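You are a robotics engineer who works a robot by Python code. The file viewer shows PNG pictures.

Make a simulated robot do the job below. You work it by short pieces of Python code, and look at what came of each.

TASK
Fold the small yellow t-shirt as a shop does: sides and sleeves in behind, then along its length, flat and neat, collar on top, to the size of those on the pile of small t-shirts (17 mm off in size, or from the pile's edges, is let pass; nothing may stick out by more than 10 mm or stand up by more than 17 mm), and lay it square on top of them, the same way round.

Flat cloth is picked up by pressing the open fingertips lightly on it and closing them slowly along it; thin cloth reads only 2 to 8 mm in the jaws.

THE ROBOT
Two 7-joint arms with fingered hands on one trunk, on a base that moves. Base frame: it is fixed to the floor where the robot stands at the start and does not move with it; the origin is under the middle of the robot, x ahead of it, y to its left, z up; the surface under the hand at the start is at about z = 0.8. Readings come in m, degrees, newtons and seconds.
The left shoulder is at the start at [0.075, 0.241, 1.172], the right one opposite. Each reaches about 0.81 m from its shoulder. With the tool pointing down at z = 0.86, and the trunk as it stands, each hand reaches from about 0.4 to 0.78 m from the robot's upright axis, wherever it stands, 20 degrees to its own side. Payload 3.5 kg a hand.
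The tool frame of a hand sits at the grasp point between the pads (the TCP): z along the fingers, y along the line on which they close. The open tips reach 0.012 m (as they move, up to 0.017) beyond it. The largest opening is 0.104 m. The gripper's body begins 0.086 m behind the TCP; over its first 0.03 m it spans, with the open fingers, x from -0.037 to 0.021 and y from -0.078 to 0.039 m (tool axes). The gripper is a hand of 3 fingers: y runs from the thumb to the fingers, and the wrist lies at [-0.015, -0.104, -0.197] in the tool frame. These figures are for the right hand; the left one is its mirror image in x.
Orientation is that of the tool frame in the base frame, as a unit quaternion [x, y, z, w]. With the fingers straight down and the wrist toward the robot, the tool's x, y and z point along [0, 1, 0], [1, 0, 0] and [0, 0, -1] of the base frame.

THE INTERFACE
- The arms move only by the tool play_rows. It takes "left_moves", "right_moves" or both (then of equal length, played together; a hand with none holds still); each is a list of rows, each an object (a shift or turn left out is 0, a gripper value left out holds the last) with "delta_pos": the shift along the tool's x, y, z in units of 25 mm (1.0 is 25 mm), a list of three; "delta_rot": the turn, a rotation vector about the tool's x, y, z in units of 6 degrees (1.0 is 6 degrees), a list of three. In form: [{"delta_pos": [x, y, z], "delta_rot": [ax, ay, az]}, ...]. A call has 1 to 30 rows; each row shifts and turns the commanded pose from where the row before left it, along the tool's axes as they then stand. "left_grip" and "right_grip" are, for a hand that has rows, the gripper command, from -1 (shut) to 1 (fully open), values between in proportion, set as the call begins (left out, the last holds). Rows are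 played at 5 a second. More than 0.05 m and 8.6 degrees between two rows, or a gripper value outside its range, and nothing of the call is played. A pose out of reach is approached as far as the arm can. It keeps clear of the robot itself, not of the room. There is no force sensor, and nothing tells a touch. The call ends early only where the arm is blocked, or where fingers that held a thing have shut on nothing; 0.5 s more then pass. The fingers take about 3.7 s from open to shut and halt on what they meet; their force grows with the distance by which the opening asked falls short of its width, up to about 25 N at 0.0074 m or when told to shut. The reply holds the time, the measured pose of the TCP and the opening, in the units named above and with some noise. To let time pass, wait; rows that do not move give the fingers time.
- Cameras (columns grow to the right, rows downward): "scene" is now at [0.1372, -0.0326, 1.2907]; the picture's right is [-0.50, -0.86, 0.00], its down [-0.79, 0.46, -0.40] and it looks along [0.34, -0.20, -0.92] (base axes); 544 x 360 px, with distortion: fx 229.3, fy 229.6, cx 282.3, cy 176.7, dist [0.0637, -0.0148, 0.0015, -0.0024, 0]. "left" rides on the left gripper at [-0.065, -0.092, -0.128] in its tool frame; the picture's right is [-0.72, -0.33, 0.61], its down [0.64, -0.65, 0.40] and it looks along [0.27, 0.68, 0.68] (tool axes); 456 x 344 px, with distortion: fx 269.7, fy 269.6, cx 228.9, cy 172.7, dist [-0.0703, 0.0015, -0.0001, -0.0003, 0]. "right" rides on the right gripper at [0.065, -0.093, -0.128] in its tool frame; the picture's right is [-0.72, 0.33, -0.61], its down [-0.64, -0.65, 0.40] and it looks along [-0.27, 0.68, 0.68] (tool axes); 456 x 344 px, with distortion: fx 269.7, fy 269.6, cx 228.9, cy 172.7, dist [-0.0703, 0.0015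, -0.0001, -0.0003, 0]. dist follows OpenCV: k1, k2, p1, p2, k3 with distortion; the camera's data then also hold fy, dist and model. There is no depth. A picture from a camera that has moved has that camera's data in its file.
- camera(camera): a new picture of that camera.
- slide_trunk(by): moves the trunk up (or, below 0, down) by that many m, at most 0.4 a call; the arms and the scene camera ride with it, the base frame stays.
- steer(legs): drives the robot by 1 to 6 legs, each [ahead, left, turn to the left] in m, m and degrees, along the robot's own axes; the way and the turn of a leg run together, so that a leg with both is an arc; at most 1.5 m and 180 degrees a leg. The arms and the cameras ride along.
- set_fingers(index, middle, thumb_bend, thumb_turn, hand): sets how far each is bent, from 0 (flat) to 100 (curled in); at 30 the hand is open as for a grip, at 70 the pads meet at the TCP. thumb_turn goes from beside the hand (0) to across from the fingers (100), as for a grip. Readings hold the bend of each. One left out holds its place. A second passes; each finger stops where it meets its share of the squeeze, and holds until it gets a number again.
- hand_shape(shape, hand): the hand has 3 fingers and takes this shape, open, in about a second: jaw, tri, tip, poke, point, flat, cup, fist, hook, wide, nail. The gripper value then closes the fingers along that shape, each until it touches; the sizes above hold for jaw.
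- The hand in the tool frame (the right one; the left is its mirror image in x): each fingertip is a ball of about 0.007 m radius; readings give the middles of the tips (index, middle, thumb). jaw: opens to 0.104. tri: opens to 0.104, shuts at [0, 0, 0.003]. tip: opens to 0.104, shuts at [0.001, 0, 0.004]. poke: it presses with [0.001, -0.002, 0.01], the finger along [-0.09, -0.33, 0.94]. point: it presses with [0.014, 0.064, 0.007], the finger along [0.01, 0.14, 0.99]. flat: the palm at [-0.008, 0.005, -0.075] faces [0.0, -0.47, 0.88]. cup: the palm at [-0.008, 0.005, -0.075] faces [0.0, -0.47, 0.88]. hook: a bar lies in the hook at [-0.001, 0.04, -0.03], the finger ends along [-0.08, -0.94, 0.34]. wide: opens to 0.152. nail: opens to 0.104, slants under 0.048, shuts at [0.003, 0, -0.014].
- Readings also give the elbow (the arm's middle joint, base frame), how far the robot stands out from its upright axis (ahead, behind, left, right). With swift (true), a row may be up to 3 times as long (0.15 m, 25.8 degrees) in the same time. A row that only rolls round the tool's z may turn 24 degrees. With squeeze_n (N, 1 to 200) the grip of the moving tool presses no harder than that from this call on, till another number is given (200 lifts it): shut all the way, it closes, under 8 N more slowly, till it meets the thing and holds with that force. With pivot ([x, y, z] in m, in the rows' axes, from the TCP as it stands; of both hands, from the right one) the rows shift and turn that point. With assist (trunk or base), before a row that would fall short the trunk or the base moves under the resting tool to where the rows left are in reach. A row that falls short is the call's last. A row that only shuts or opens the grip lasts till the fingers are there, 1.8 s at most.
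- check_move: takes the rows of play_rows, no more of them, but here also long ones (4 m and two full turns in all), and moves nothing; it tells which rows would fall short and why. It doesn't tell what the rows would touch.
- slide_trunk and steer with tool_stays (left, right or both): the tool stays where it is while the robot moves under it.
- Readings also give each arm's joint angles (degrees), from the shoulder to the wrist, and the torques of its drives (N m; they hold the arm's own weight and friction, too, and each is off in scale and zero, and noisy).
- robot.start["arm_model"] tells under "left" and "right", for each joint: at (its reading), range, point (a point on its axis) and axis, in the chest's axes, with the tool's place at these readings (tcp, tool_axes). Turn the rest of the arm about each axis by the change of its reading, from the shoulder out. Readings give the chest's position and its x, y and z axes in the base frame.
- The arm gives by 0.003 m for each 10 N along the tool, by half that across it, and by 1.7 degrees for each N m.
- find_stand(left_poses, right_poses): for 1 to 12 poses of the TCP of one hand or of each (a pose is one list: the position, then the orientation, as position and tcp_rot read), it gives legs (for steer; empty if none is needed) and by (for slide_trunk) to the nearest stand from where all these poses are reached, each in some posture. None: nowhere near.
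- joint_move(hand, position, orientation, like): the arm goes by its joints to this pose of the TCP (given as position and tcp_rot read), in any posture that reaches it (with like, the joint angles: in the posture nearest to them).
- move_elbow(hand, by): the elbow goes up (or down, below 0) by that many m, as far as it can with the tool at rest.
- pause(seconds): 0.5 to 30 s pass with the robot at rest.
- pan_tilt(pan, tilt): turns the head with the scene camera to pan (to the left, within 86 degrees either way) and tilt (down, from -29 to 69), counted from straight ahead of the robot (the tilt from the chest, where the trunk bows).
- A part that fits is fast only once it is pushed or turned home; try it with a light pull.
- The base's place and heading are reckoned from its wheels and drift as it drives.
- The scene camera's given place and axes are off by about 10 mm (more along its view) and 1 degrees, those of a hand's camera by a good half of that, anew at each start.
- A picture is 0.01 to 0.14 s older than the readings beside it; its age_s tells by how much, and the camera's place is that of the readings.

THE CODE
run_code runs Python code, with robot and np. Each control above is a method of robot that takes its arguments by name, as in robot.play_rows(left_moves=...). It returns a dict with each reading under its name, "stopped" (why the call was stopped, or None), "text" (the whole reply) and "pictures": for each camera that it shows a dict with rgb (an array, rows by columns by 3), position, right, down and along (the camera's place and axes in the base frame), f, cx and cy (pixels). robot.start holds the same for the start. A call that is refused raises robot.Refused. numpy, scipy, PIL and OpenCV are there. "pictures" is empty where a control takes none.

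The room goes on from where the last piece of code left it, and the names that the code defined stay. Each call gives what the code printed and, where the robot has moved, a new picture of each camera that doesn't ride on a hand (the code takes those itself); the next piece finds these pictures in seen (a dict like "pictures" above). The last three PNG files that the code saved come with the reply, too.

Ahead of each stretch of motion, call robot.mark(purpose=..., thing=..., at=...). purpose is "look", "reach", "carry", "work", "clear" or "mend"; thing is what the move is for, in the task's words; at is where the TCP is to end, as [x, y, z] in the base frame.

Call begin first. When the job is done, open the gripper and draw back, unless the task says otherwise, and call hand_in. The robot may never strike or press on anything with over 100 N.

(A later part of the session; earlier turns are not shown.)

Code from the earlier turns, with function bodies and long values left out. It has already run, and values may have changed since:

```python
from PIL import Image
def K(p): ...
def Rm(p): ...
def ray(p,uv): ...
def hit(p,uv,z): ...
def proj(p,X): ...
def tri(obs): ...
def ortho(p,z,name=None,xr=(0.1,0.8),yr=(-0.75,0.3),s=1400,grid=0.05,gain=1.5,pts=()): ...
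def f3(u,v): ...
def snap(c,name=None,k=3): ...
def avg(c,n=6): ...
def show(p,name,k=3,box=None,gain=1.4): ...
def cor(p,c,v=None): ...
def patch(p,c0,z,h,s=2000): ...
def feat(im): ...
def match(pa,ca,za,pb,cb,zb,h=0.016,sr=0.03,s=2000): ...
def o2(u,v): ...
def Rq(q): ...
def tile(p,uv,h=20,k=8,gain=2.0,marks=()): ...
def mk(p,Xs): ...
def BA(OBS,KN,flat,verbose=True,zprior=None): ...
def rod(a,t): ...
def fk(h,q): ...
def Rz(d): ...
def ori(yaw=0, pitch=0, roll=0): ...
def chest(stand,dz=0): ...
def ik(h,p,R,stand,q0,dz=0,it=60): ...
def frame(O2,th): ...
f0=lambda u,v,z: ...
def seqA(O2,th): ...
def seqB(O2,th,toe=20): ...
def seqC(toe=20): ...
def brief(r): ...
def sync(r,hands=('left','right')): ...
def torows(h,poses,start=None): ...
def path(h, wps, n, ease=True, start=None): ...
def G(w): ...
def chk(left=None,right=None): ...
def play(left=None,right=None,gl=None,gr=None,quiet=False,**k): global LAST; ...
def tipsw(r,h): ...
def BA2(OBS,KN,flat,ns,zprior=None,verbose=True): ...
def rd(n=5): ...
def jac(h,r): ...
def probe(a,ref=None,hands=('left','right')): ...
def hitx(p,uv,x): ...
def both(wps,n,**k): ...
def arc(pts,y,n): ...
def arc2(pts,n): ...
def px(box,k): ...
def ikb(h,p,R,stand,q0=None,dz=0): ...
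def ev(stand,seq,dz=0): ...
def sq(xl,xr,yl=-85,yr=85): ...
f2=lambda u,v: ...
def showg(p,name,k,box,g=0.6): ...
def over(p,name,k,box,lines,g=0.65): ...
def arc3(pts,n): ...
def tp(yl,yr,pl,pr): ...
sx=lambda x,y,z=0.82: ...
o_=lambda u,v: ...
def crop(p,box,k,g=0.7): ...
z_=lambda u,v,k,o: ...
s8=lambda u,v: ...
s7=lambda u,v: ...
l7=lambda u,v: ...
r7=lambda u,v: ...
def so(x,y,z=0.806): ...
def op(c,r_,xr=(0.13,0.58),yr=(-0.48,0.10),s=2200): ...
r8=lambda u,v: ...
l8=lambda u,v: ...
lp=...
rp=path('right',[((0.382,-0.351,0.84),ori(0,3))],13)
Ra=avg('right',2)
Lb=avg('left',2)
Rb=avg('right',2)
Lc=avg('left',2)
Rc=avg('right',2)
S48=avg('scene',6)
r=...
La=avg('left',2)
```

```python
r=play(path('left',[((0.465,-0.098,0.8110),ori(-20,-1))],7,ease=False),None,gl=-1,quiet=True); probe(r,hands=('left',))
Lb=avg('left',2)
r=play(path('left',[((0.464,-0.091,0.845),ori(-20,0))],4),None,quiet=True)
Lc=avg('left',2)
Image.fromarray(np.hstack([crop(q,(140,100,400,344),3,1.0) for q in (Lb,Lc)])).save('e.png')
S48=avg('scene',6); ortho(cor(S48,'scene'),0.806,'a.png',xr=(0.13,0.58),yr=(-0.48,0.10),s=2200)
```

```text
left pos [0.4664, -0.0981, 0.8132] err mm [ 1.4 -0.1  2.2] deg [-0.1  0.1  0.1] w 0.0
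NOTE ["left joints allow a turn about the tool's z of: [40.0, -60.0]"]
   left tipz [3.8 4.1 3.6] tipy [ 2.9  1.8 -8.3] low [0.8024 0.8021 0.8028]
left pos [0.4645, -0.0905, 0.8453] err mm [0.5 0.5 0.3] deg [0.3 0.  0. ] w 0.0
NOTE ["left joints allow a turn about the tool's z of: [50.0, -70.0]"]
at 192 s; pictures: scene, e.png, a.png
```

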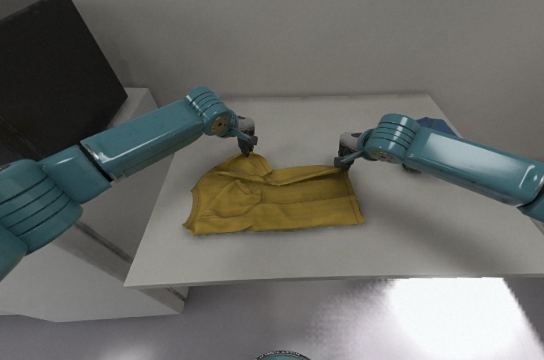

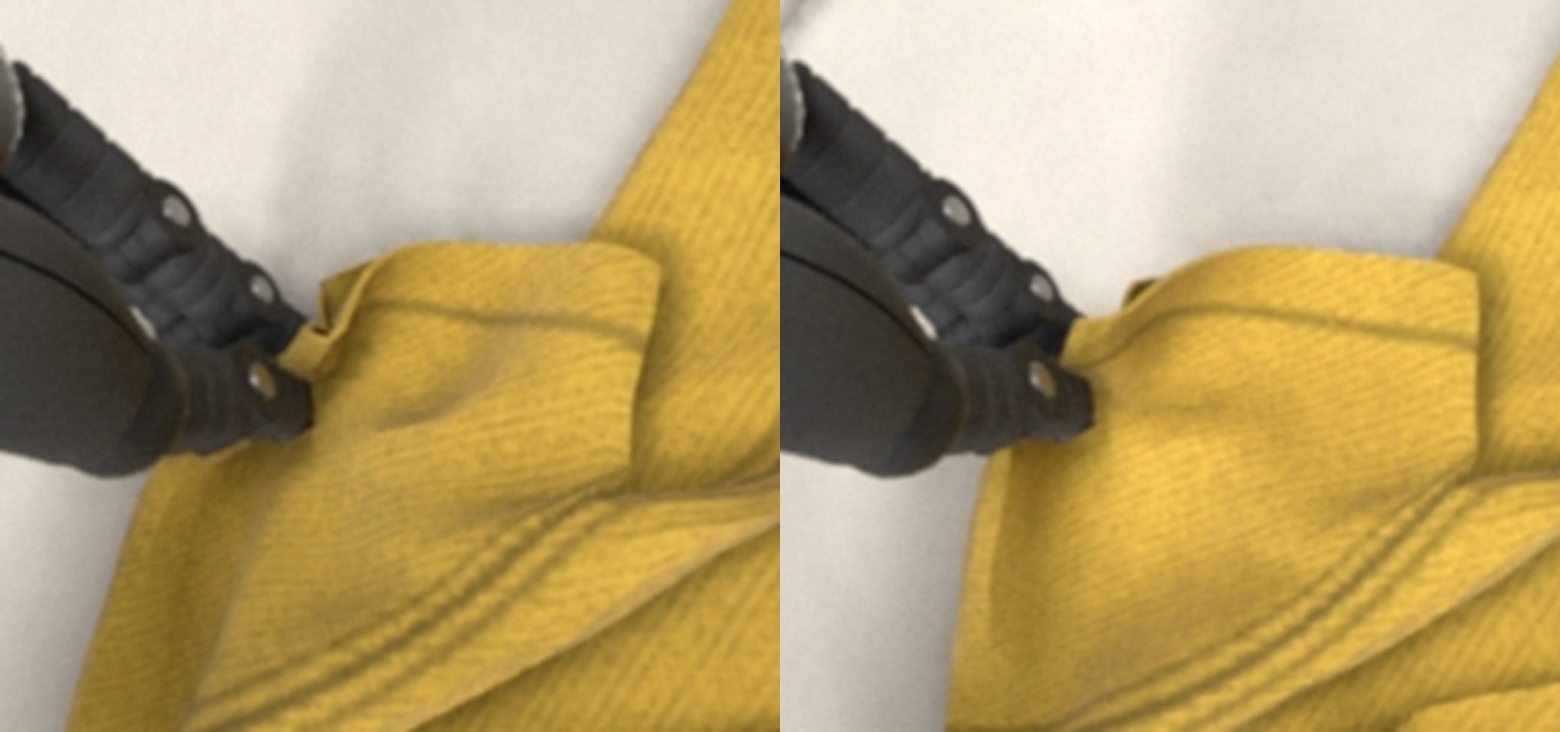

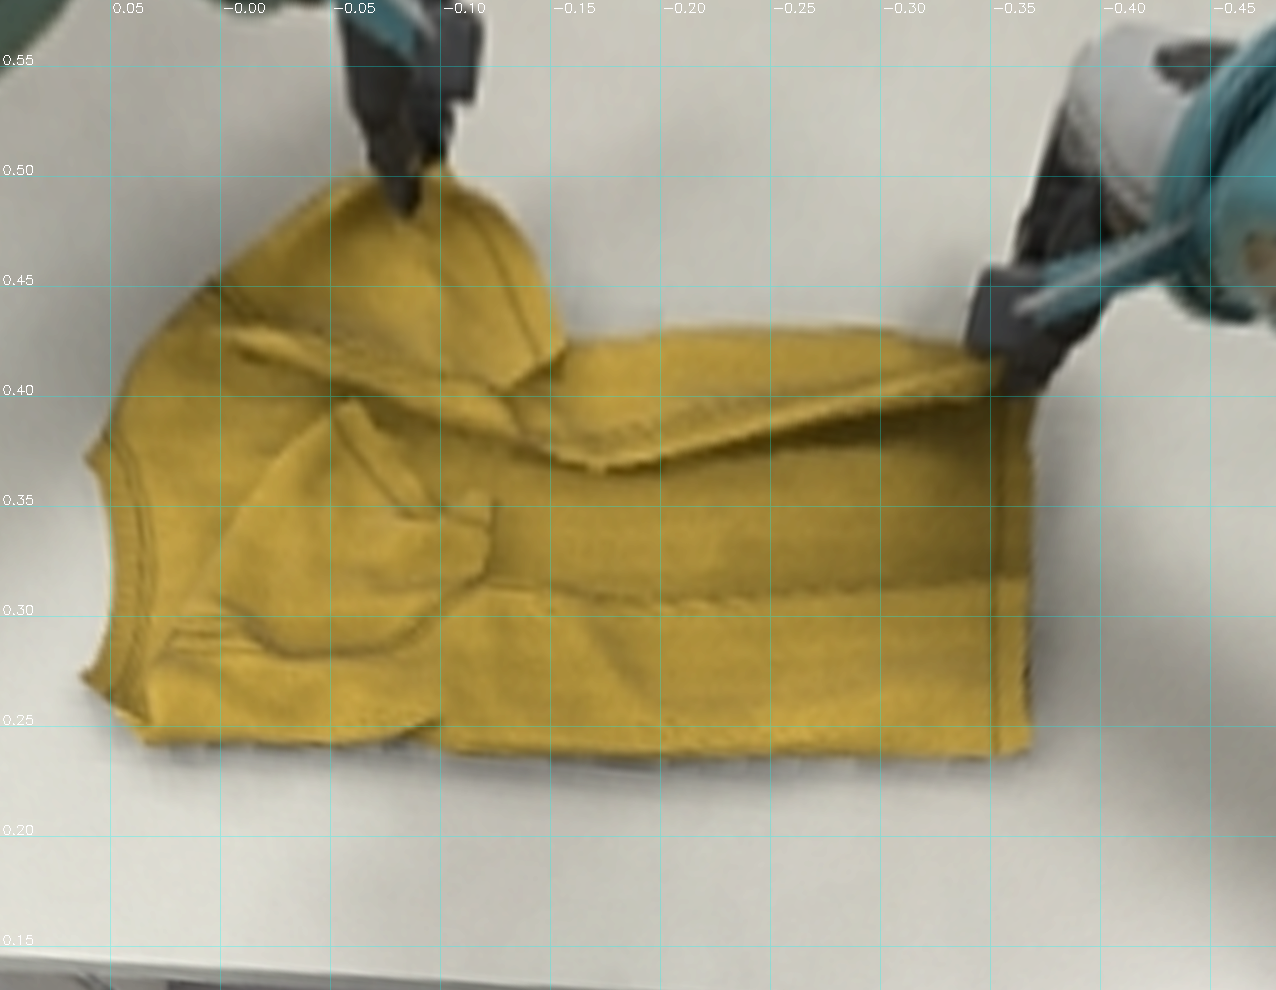

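```python
lp=arc3([(0.464,-0.091,0.845,-20,0),(0.455,-0.070,0.89,-20,3),(0.42,-0.058,0.912,-20,6),(0.382,-0.056,0.902,-20,10),(0.355,-0.056,0.872,-20,14),(0.347,-0.056,0.846,-20,16)],16)
rp=arc3([(0.392,-0.349,0.84,0,3),(0.403,-0.351,0.850,0,3),(0.404,-0.353,0.857,0,5),(0.394,-0.353,0.854,0,8),(0.383,-0.353,0.844,0,12),(0.378,-0.353,0.832,0,14)],16)
r=chk(lp,rp)
if 'every row is in reach' in r['text']:
    robot.mark(purpose='work',thing='far sleeve and side of the small yellow t-shirt',at=[0.347,-0.056,0.846])
    r=play(lp,rp,quiet=True)
    L49=avg('left',3); R49=avg('right',3); S49=avg('scene',8)
    Image.fromarray(np.hstack([crop(L49,(0,0,456,344),2,1.2),crop(R49,(0,0,456,344),2,1.2)])).save('b.png')
    ortho(cor(S49,'scene'),0.806,'a.png',xr=(0.13,0.58),yr=(-0.48,0.10),s=2200)
    a=ortho(cor(L49,'left'),0.807,None,xr=(0.25,0.5),yr=(-0.4,0.08),s=2500,grid=0.02,gain=1.0)
    b=ortho(cor(R49,'right'),0.807,None,xr=(0.25,0.5),yr=(-0.4,0.08),s=2500,grid=0.02,gain=1.0)
    Image.fromarray(np.vstack([a,b])).save('c.png')
```

```text
every row is in reach
left fingertips at the last pose, as now bent (base frame): [[0.349, -0.064, 0.843], [0.354, -0.05, 0.843], [0.342, -0.054, 0.84]]
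right fingertips at the last pose, as now bent (base frame): [[0.382, -0.347, 0.829], [0.381, -0.366, 0.829], [0.372, -0.354, 0.826]]
left pos [0.3482, -0.0561, 0.8461] err mm [ 1.2 -0.1  0.1] deg [0.  0.2 0.1] w 0.0
right pos [0.3781, -0.3527, 0.8317] err mm [ 0.1  0.3 -0.3] deg [-0.1 -0.   0.2] w 0.0
NOTE ["left joints allow a turn about the tool's z of: [50.0, -80.0]", "right joints allow a turn about the tool's z of: [80.0, -50.0]"]
at 196 s; pictures: scene, b.png, a.png, c.png
```

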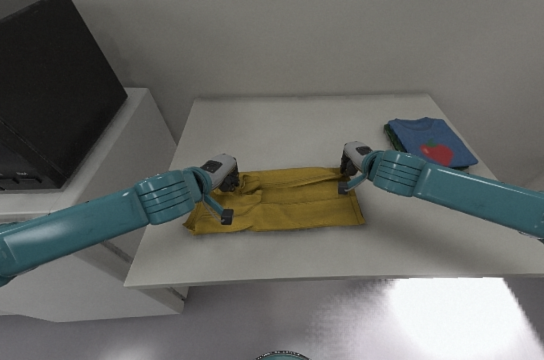

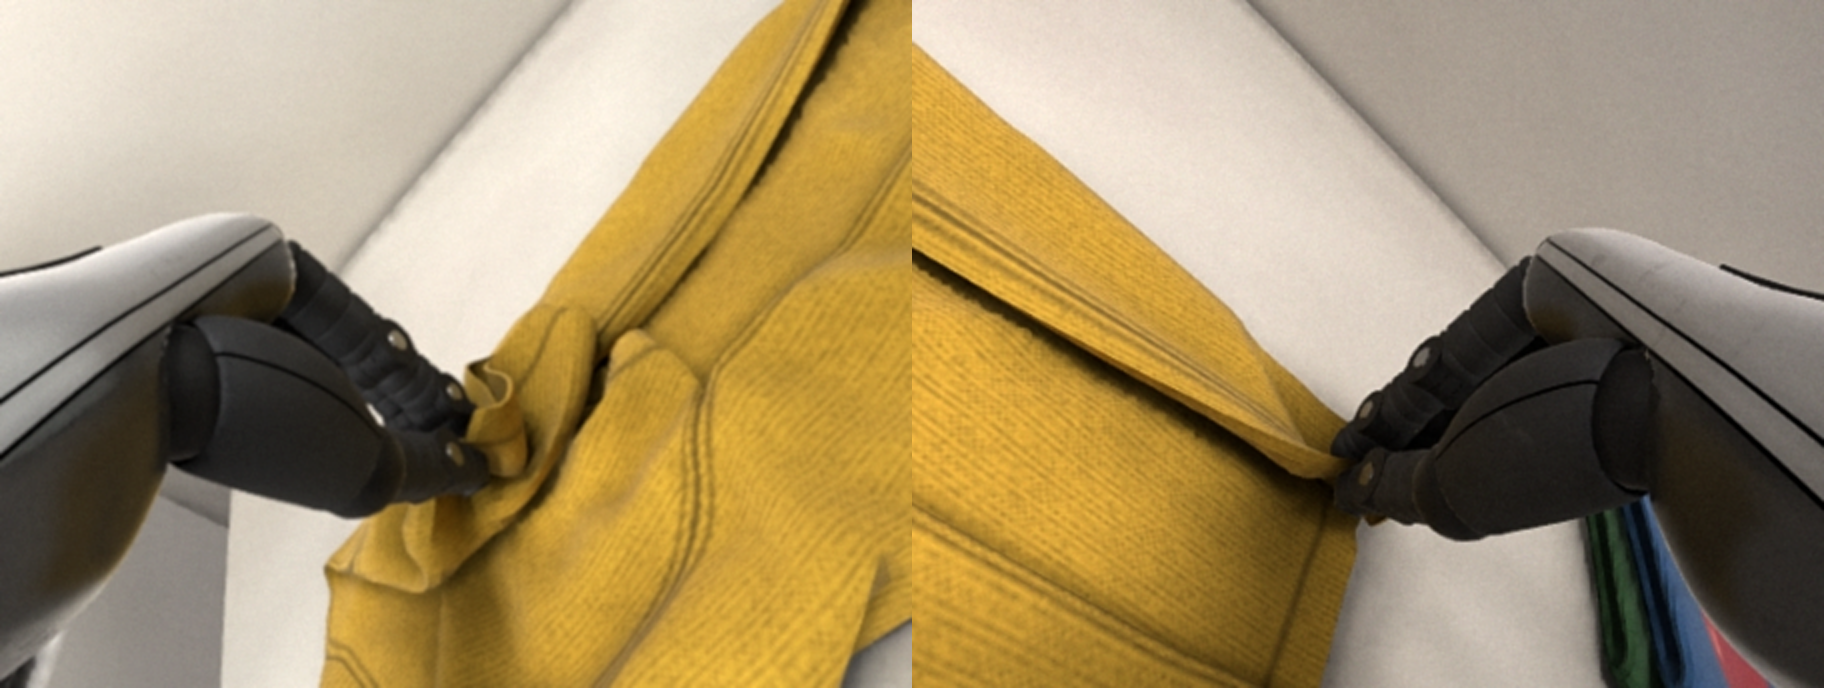

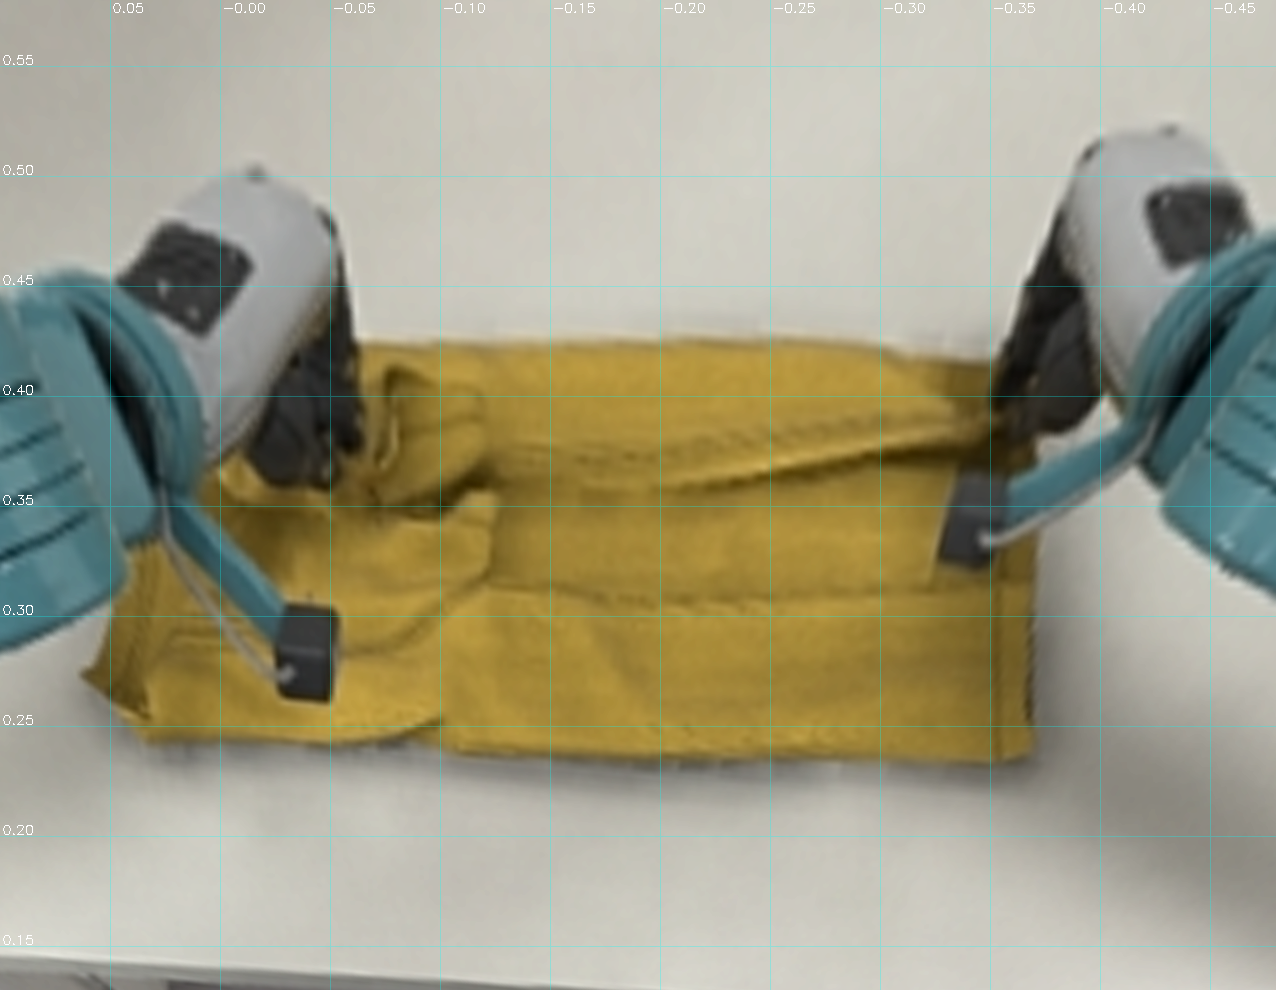

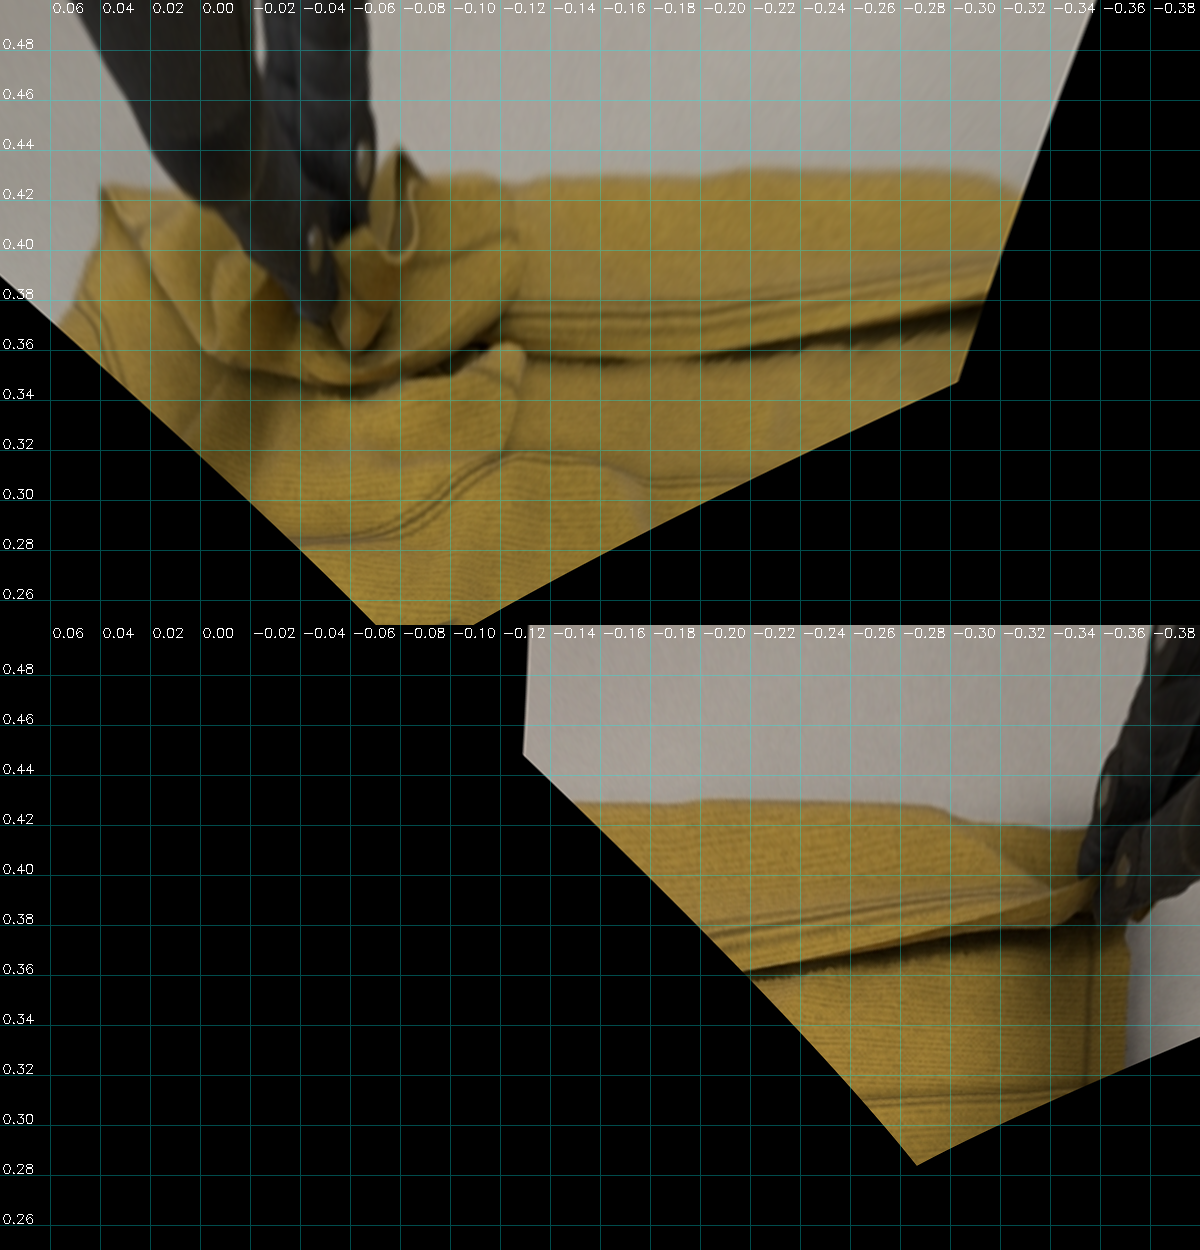

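```python
lp=path('left',[((0.330,-0.056,0.85),ori(-20,18)),((0.312,-0.056,0.845),ori(-20,20))],7)
rp=path('right',[((0.369,-0.356,0.829),ori(0,14))],7)
robot.mark(purpose='work',thing='far sleeve and side of the small yellow t-shirt',at=[0.312,-0.056,0.845])
r=play(lp,rp,quiet=True)
def look(tag,z=0.807,xr=(0.2,0.5),yr=(-0.4,0.08)):
    Lq=avg('left',3); Rq_=avg('right',3); Sq=avg('scene',8); globals().update({'L'+tag:Lq,'R'+tag:Rq_,'S'+tag:Sq})
    Image.fromarray(np.hstack([crop(Lq,(0,0,456,344),2,1.2),crop(Rq_,(0,0,456,344),2,1.2)])).save('b.png')
    ortho(cor(Sq,'scene'),z,'a.png',xr=(0.15,0.55),yr=(-0.48,0.12),s=2200)
look('50')
```

```text
left pos [0.3137, -0.0559, 0.8451] err mm [1.7 0.1 0.1] deg [0.2 0.2 0. ] w 0.0
right pos [0.369, -0.3558, 0.8284] err mm [ 0.   0.2 -0.6] deg [-0.1 -0.   0.2] w 0.0
NOTE ["left joints allow a turn about the tool's z of: [60.0, -90.0]", "right joints allow a turn about the tool's z of: [80.0, -50.0]"]
at 198 s; pictures: scene, b.png, a.png
```

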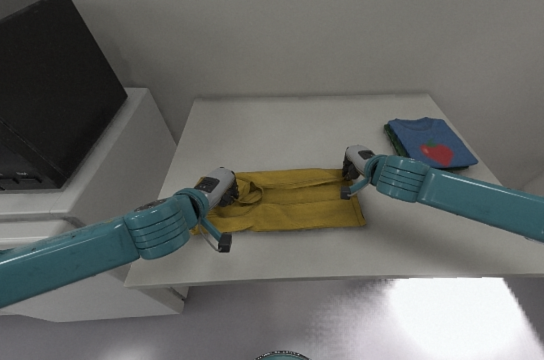

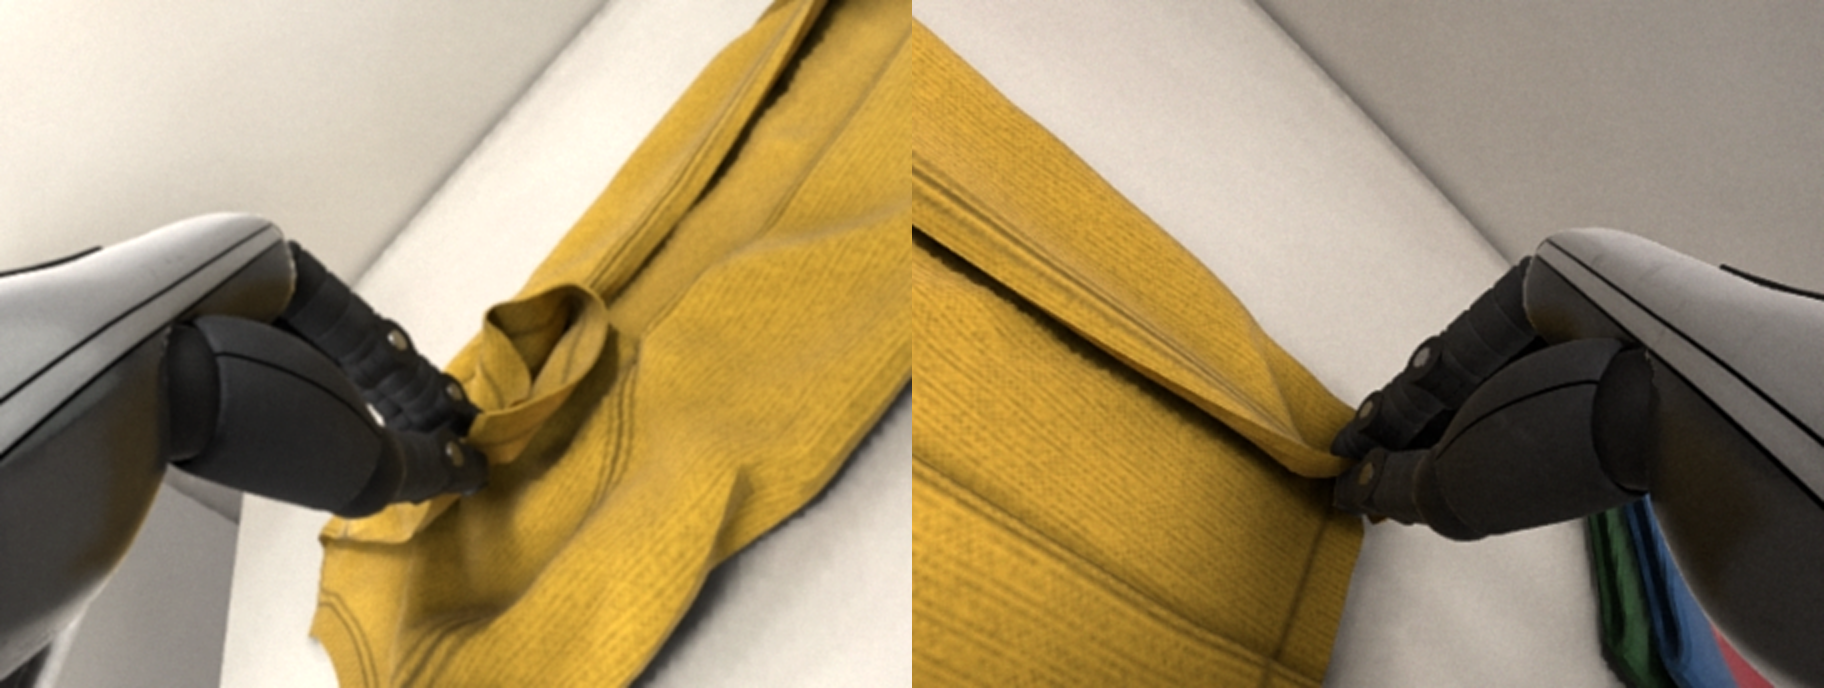

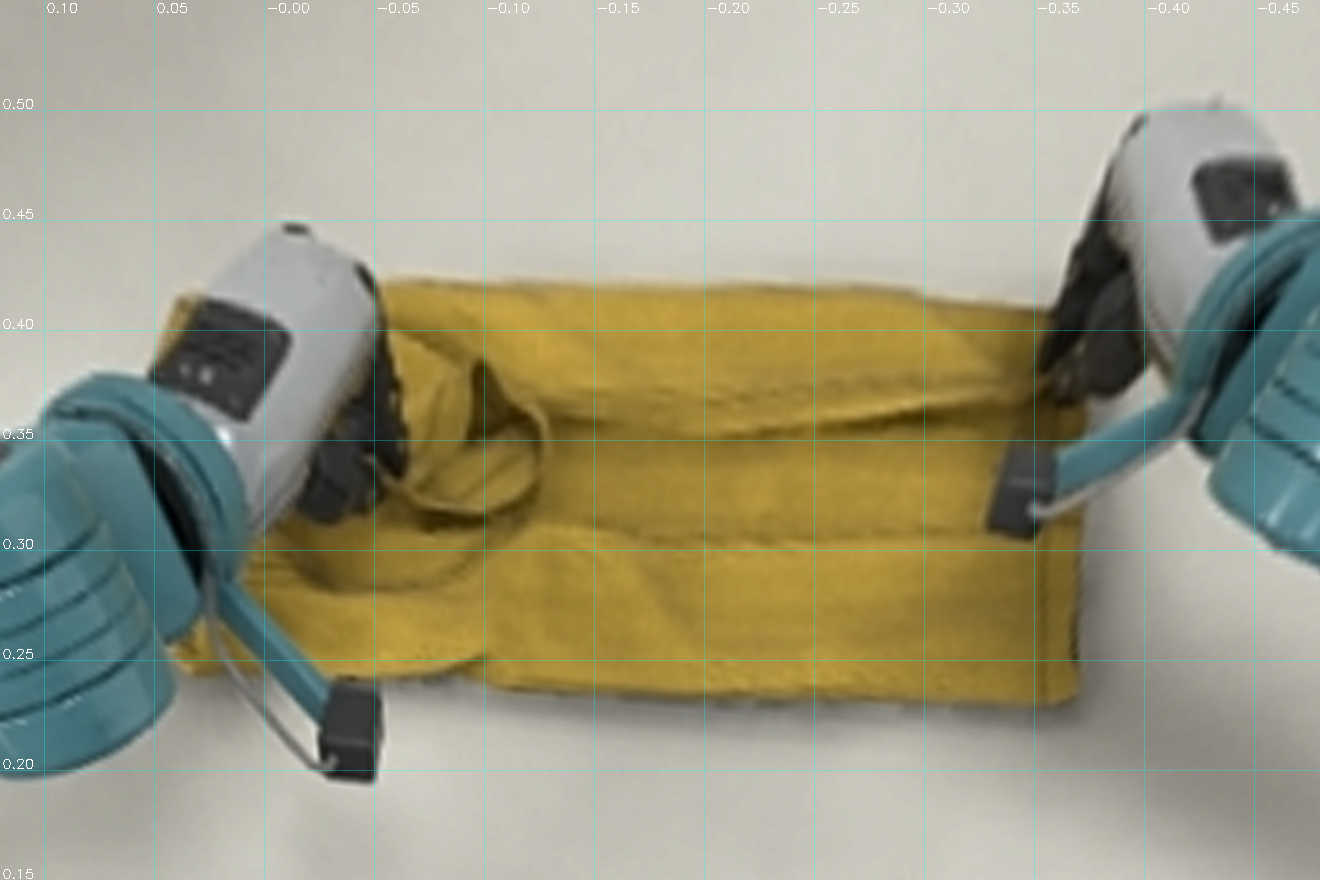

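```python
lp=path('left',[((0.290,-0.053,0.838),ori(-20,18))],5)
r=play(lp,None,quiet=True)
look('51')
```

```text
left pos [0.2915, -0.0539, 0.8385] err mm [ 1.5 -0.9  0.5] deg [-0.1 -0.1 -0. ] w 0.0
NOTE ["left joints allow a turn about the tool's z of: [60.0, -90.0]"]
at 200 s; pictures: scene, b.png, a.png
```

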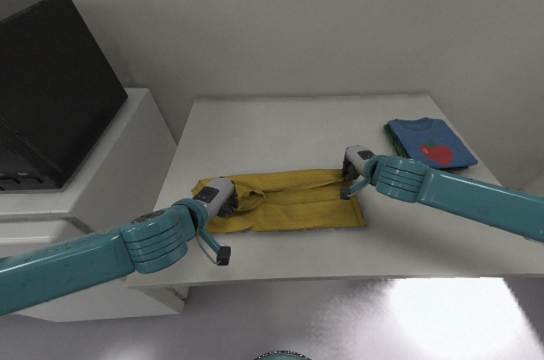

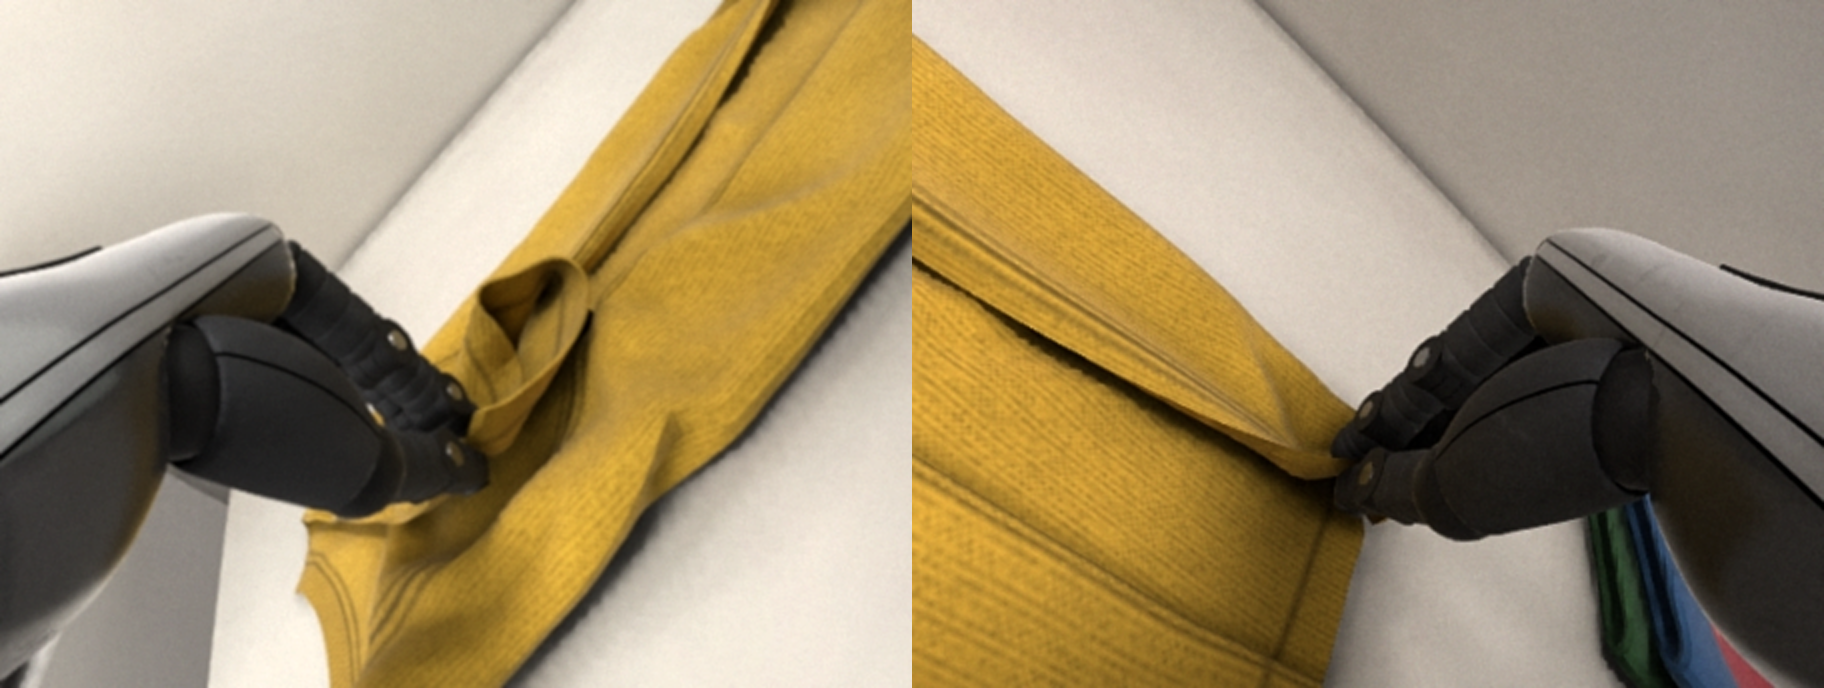

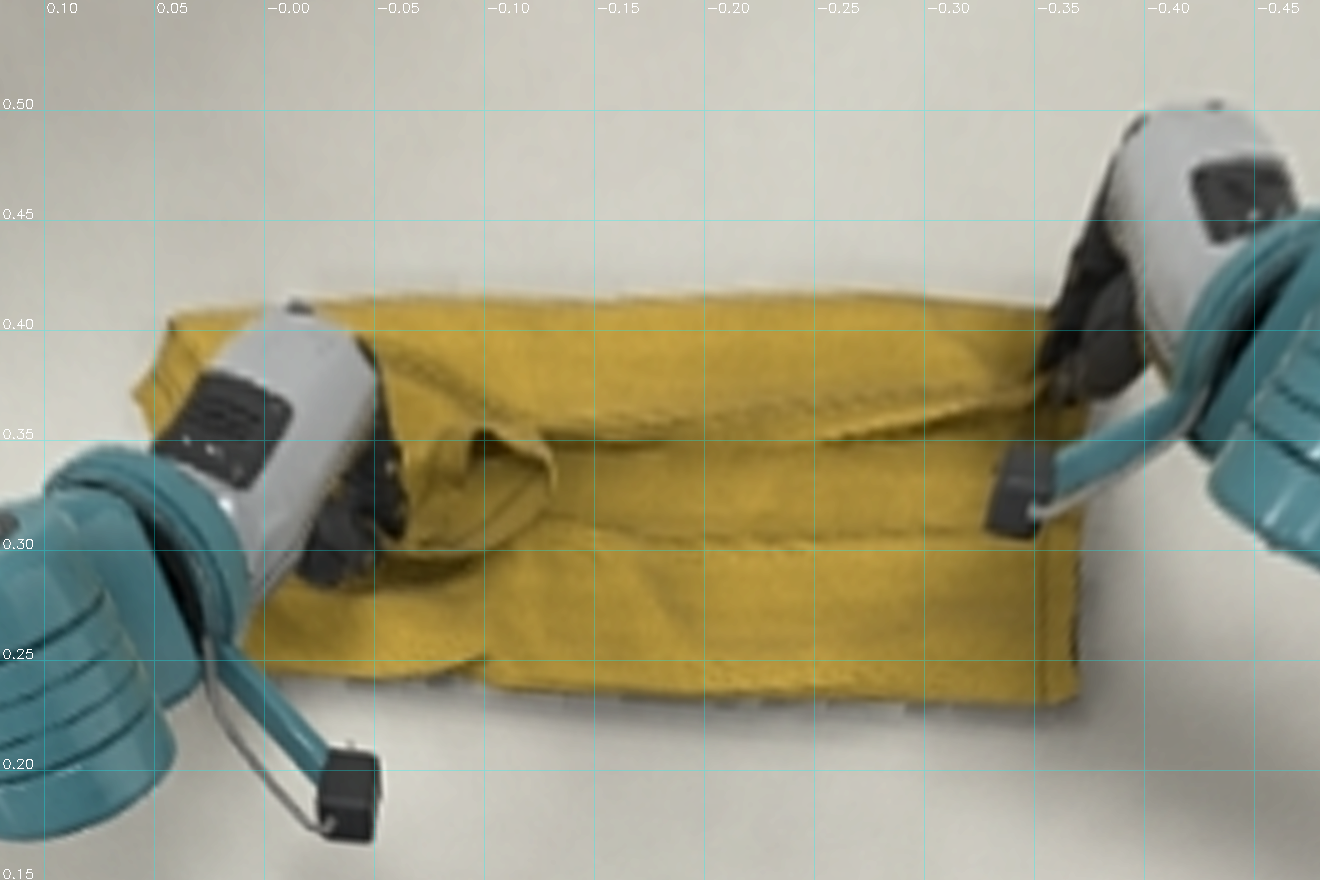

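```python
lp=arc3([(0.290,-0.053,0.838,-20,18),(0.288,-0.053,0.832,-20,10),(0.272,-0.053,0.831,-19,2),(0.246,-0.053,0.831,-18,-4),(0.228,-0.050,0.840,-18,-4),(0.245,0.0,0.875,-20,0)],15)
rp=arc3([(0.369,-0.356,0.829,0,14),(0.367,-0.356,0.824,0,7),(0.353,-0.355,0.822,0,0),(0.333,-0.354,0.822,0,-4),(0.315,-0.356,0.832,0,-4),(0.32,-0.38,0.87,8,0)],15)
lp+=path('left',[((0.29,0.085,0.885),ori(-38,0))],6,start=lp[-1])
rp+=path('right',[((0.325,-0.41,0.885),ori(22,0))],6,start=rp[-1])
r=chk(lp,rp)
if 'every row is in reach' in r['text']:
    robot.mark(purpose='clear',thing='far sleeve and side of the small yellow t-shirt',at=[0.29,0.085,0.885])
    r=play(lp,rp,gl=G(0.03),gr=G(0.03),quiet=True)
    look('52')
```

```text
every row is in reach
left fingertips at the last pose, as now bent (base frame): [[0.289, 0.077, 0.881], [0.297, 0.09, 0.882], [0.285, 0.09, 0.881]]
right fingertips at the last pose, as now bent (base frame): [[0.325, -0.403, 0.881], [0.332, -0.421, 0.881], [0.319, -0.414, 0.881]]
left pos [0.2914, 0.0846, 0.886] err mm [ 1.4 -0.4  1. ] deg [-0.  -0.   0.1] w 0.0307
right pos [0.3252, -0.4103, 0.8851] err mm [ 0.2 -0.3  0.1] deg [ 0.  -0.2  0. ] w 0.0298
NOTE ["left joints allow a turn about the tool's z of: [190.0, -140.0]", "right joints allow a turn about the tool's z of: [140.0, -180.0]"]
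at 205 s; pictures: scene, b.png, a.png
```

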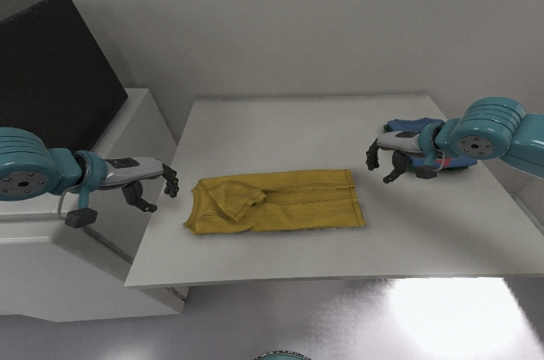

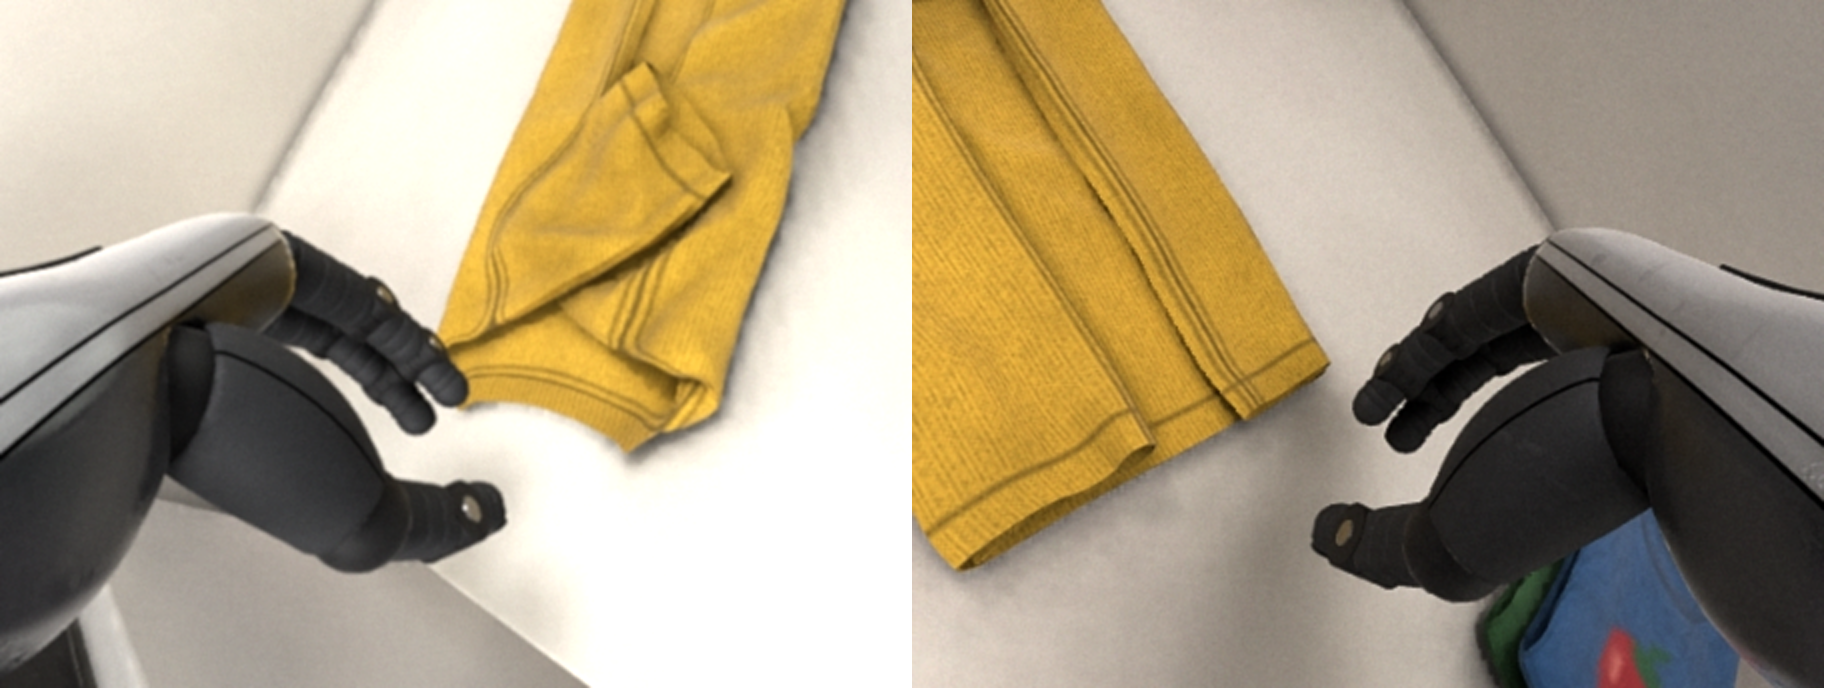

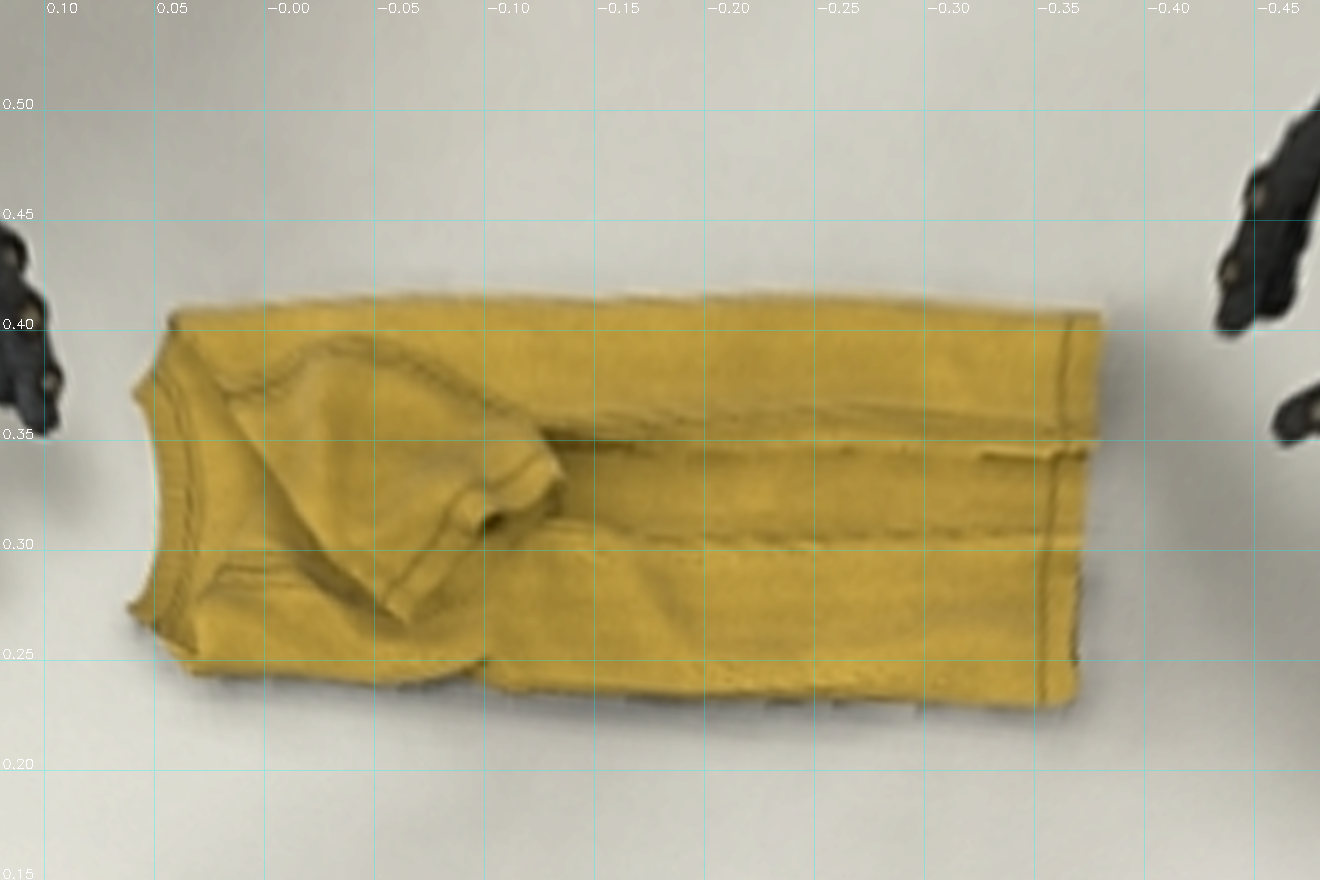

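```python
L52=avg('left',8); R52=avg('right',8)
CS=cor(S52,'scene'); CR=cor(R52,'right'); CL=cor(L52,'left')
def so(x,y,z=0.807): return (CS,proj(CS,[x,y,z])[0])
def op(c,r_,xr=(0.15,0.55),yr=(-0.48,0.12),s=2200): return (xr[1]-r_/s, yr[1]-c/s)
r8=lambda u,v:(CR,z_(u-912,v,2,(0,0))); l8=lambda u,v:(CL,z_(u,v,2,(0,0)))
for n,o in dict(ftip=[so(*op(408,624)),l8(733,176)],fcuff=[so(*op(566,483)),l8(645,62)],fshp=[so(*op(226,402)),l8(497,322)],
  nshp=[so(*op(222,575)),l8(622,350)],colN=[so(*op(126,609)),l8(628,453)],nsh=[so(*op(194,674)),l8(716,412)],dent=[so(*op(487,657)),l8(786,110)],
  hemF=[so(*op(1102,314)),r8(1330,364)],hemN=[so(*op(1074,702)),r8(962,571)],nflap=[so(*op(1084,535)),r8(1155,445)],fflap=[so(*op(1090,455)),r8(1246,421)]).items():
    X,e=tri(o); print(n,np.round(X,4),e)
Image.fromarray(crop(L52,(200,0,440,240),5,1.3)).save('c.png')
```

```text
ftip [ 0.261  -0.067   0.8164] [0.0001, 0.0001]
fcuff [ 0.3185 -0.1376  0.8263] [0.0011, 0.0011]
fshp [0.3604 0.0143 0.8155] [0.0003, 0.0003]
nshp [0.2872 0.0179 0.811 ] [0.0009, 0.0009]
colN [0.27   0.0604 0.8125] [0.0001, 0.0001]
nsh [0.246  0.0337 0.8018] [0.0003, 0.0003]
dent [ 0.2469 -0.1021  0.8149] [0.0003, 0.0003]
hemF [ 0.397  -0.3752  0.819 ] [0.0001, 0.0001]
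hemN [ 0.2321 -0.3679  0.8064] [0.001, 0.001]
nflap [ 0.2987 -0.366   0.8215] [0.001, 0.001]
fflap [ 0.3457 -0.3762  0.8058] [0.0014, 0.0014]
at 205 s; pictures: c.png
```

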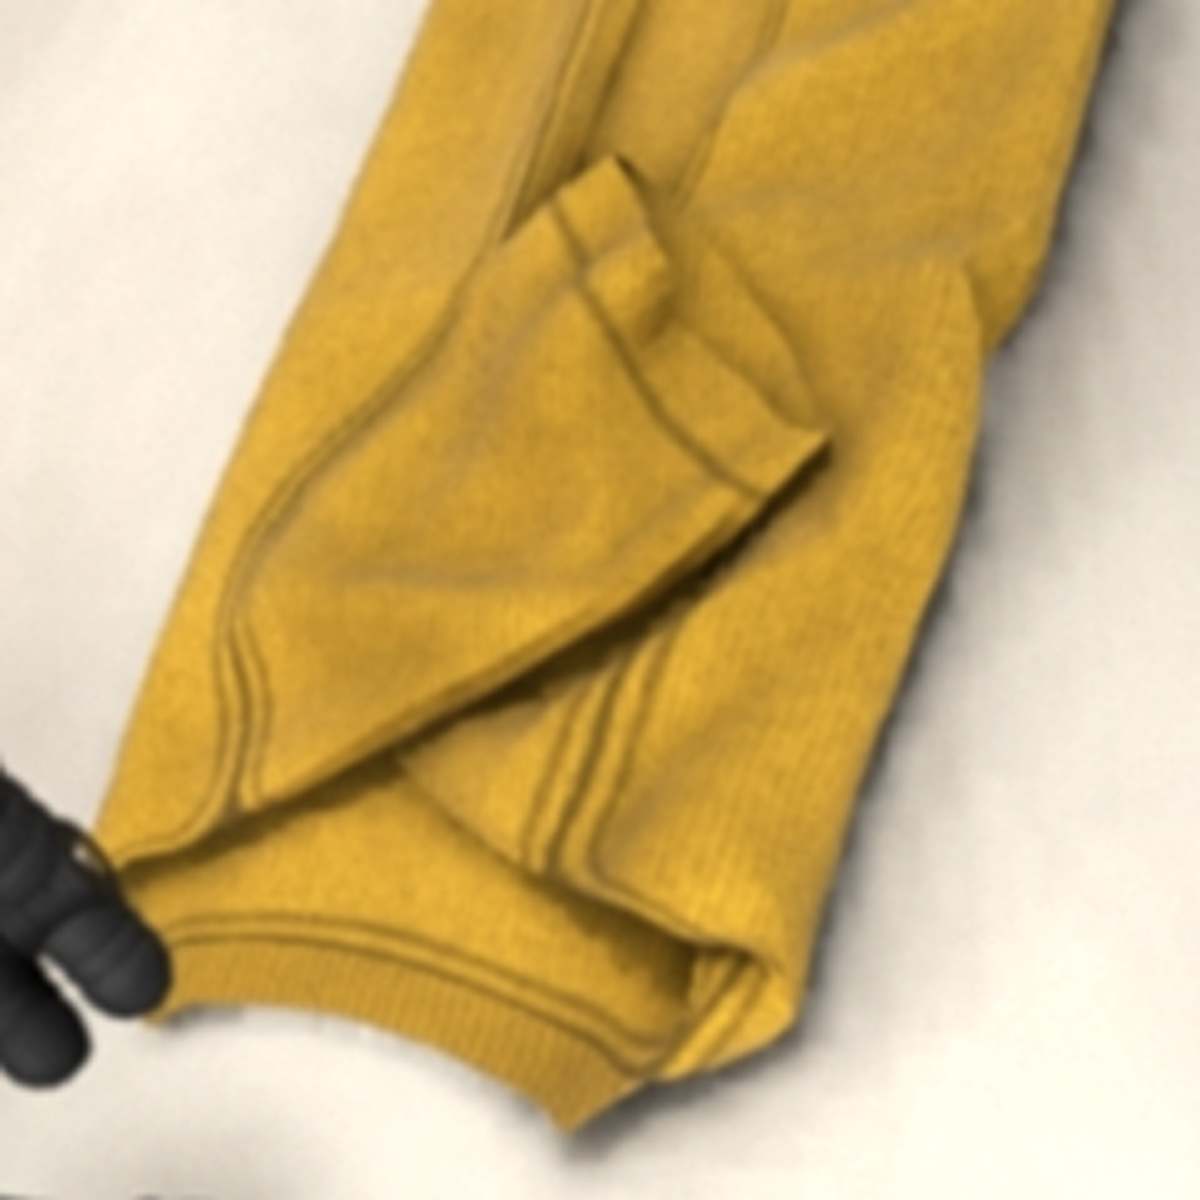

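```python
robot.mark(purpose='work',thing='side folds of the small yellow t-shirt',at=[0.325,-0.12,0.805])
r=robot.hand_shape(shape='wide',hand='left'); r=robot.hand_shape(shape='wide',hand='right'); LAST=r; brief(r); probe(r)
```

```text
t 206.7 stopped None base [-0.1829, -0.1315, -0.5] chest [-0.1292, -0.1333, 1.1766]
  left [0.2914, 0.0846, 0.8858] [0.898, 0.44, 0.0, 0.0] w 0.1514 q [65.8, 64.1, -69.2, 119.4, 62.0, -53.3, 19.2] elb [0.029, 0.366, 1.097]
     tips [[-0.006, 0.0817, -0.0152], [0.0109, 0.0834, -0.0133], [-0.0001, -0.0828, -0.0154]] bend [14.0, 16.0, 0.0, 100.0] tq [4.96, 3.74, 8.88, 1.42, -0.06, 0.79, 0.18]
  right [0.3251, -0.41, 0.8849] [0.559, 0.829, 0.001, 0.001] w 0.1481 q [64.9, 66.1, -67.0, 113.4, 57.8, -53.8, 28.6] elb [0.017, -0.639, 1.101]
     tips [[0.0064, 0.081, -0.0134], [-0.0111, 0.079, -0.0104], [-0.0015, -0.0818, -0.0133]] bend [15.0, 18.0, 0.0, 100.0] tq [9.39, 4.36, 5.48, 1.33, -0.17, 0.63, -0.09]
   left tipz [-15.2 -13.3 -15.4] tipy [ 81.7  83.4 -82.8] low [0.894  0.8921 0.8942]
   right tipz [-13.4 -10.4 -13.3] tipy [ 81.   79.  -81.8] low [0.8915 0.8885 0.891 ]
at 207 s; pictures: scene
```

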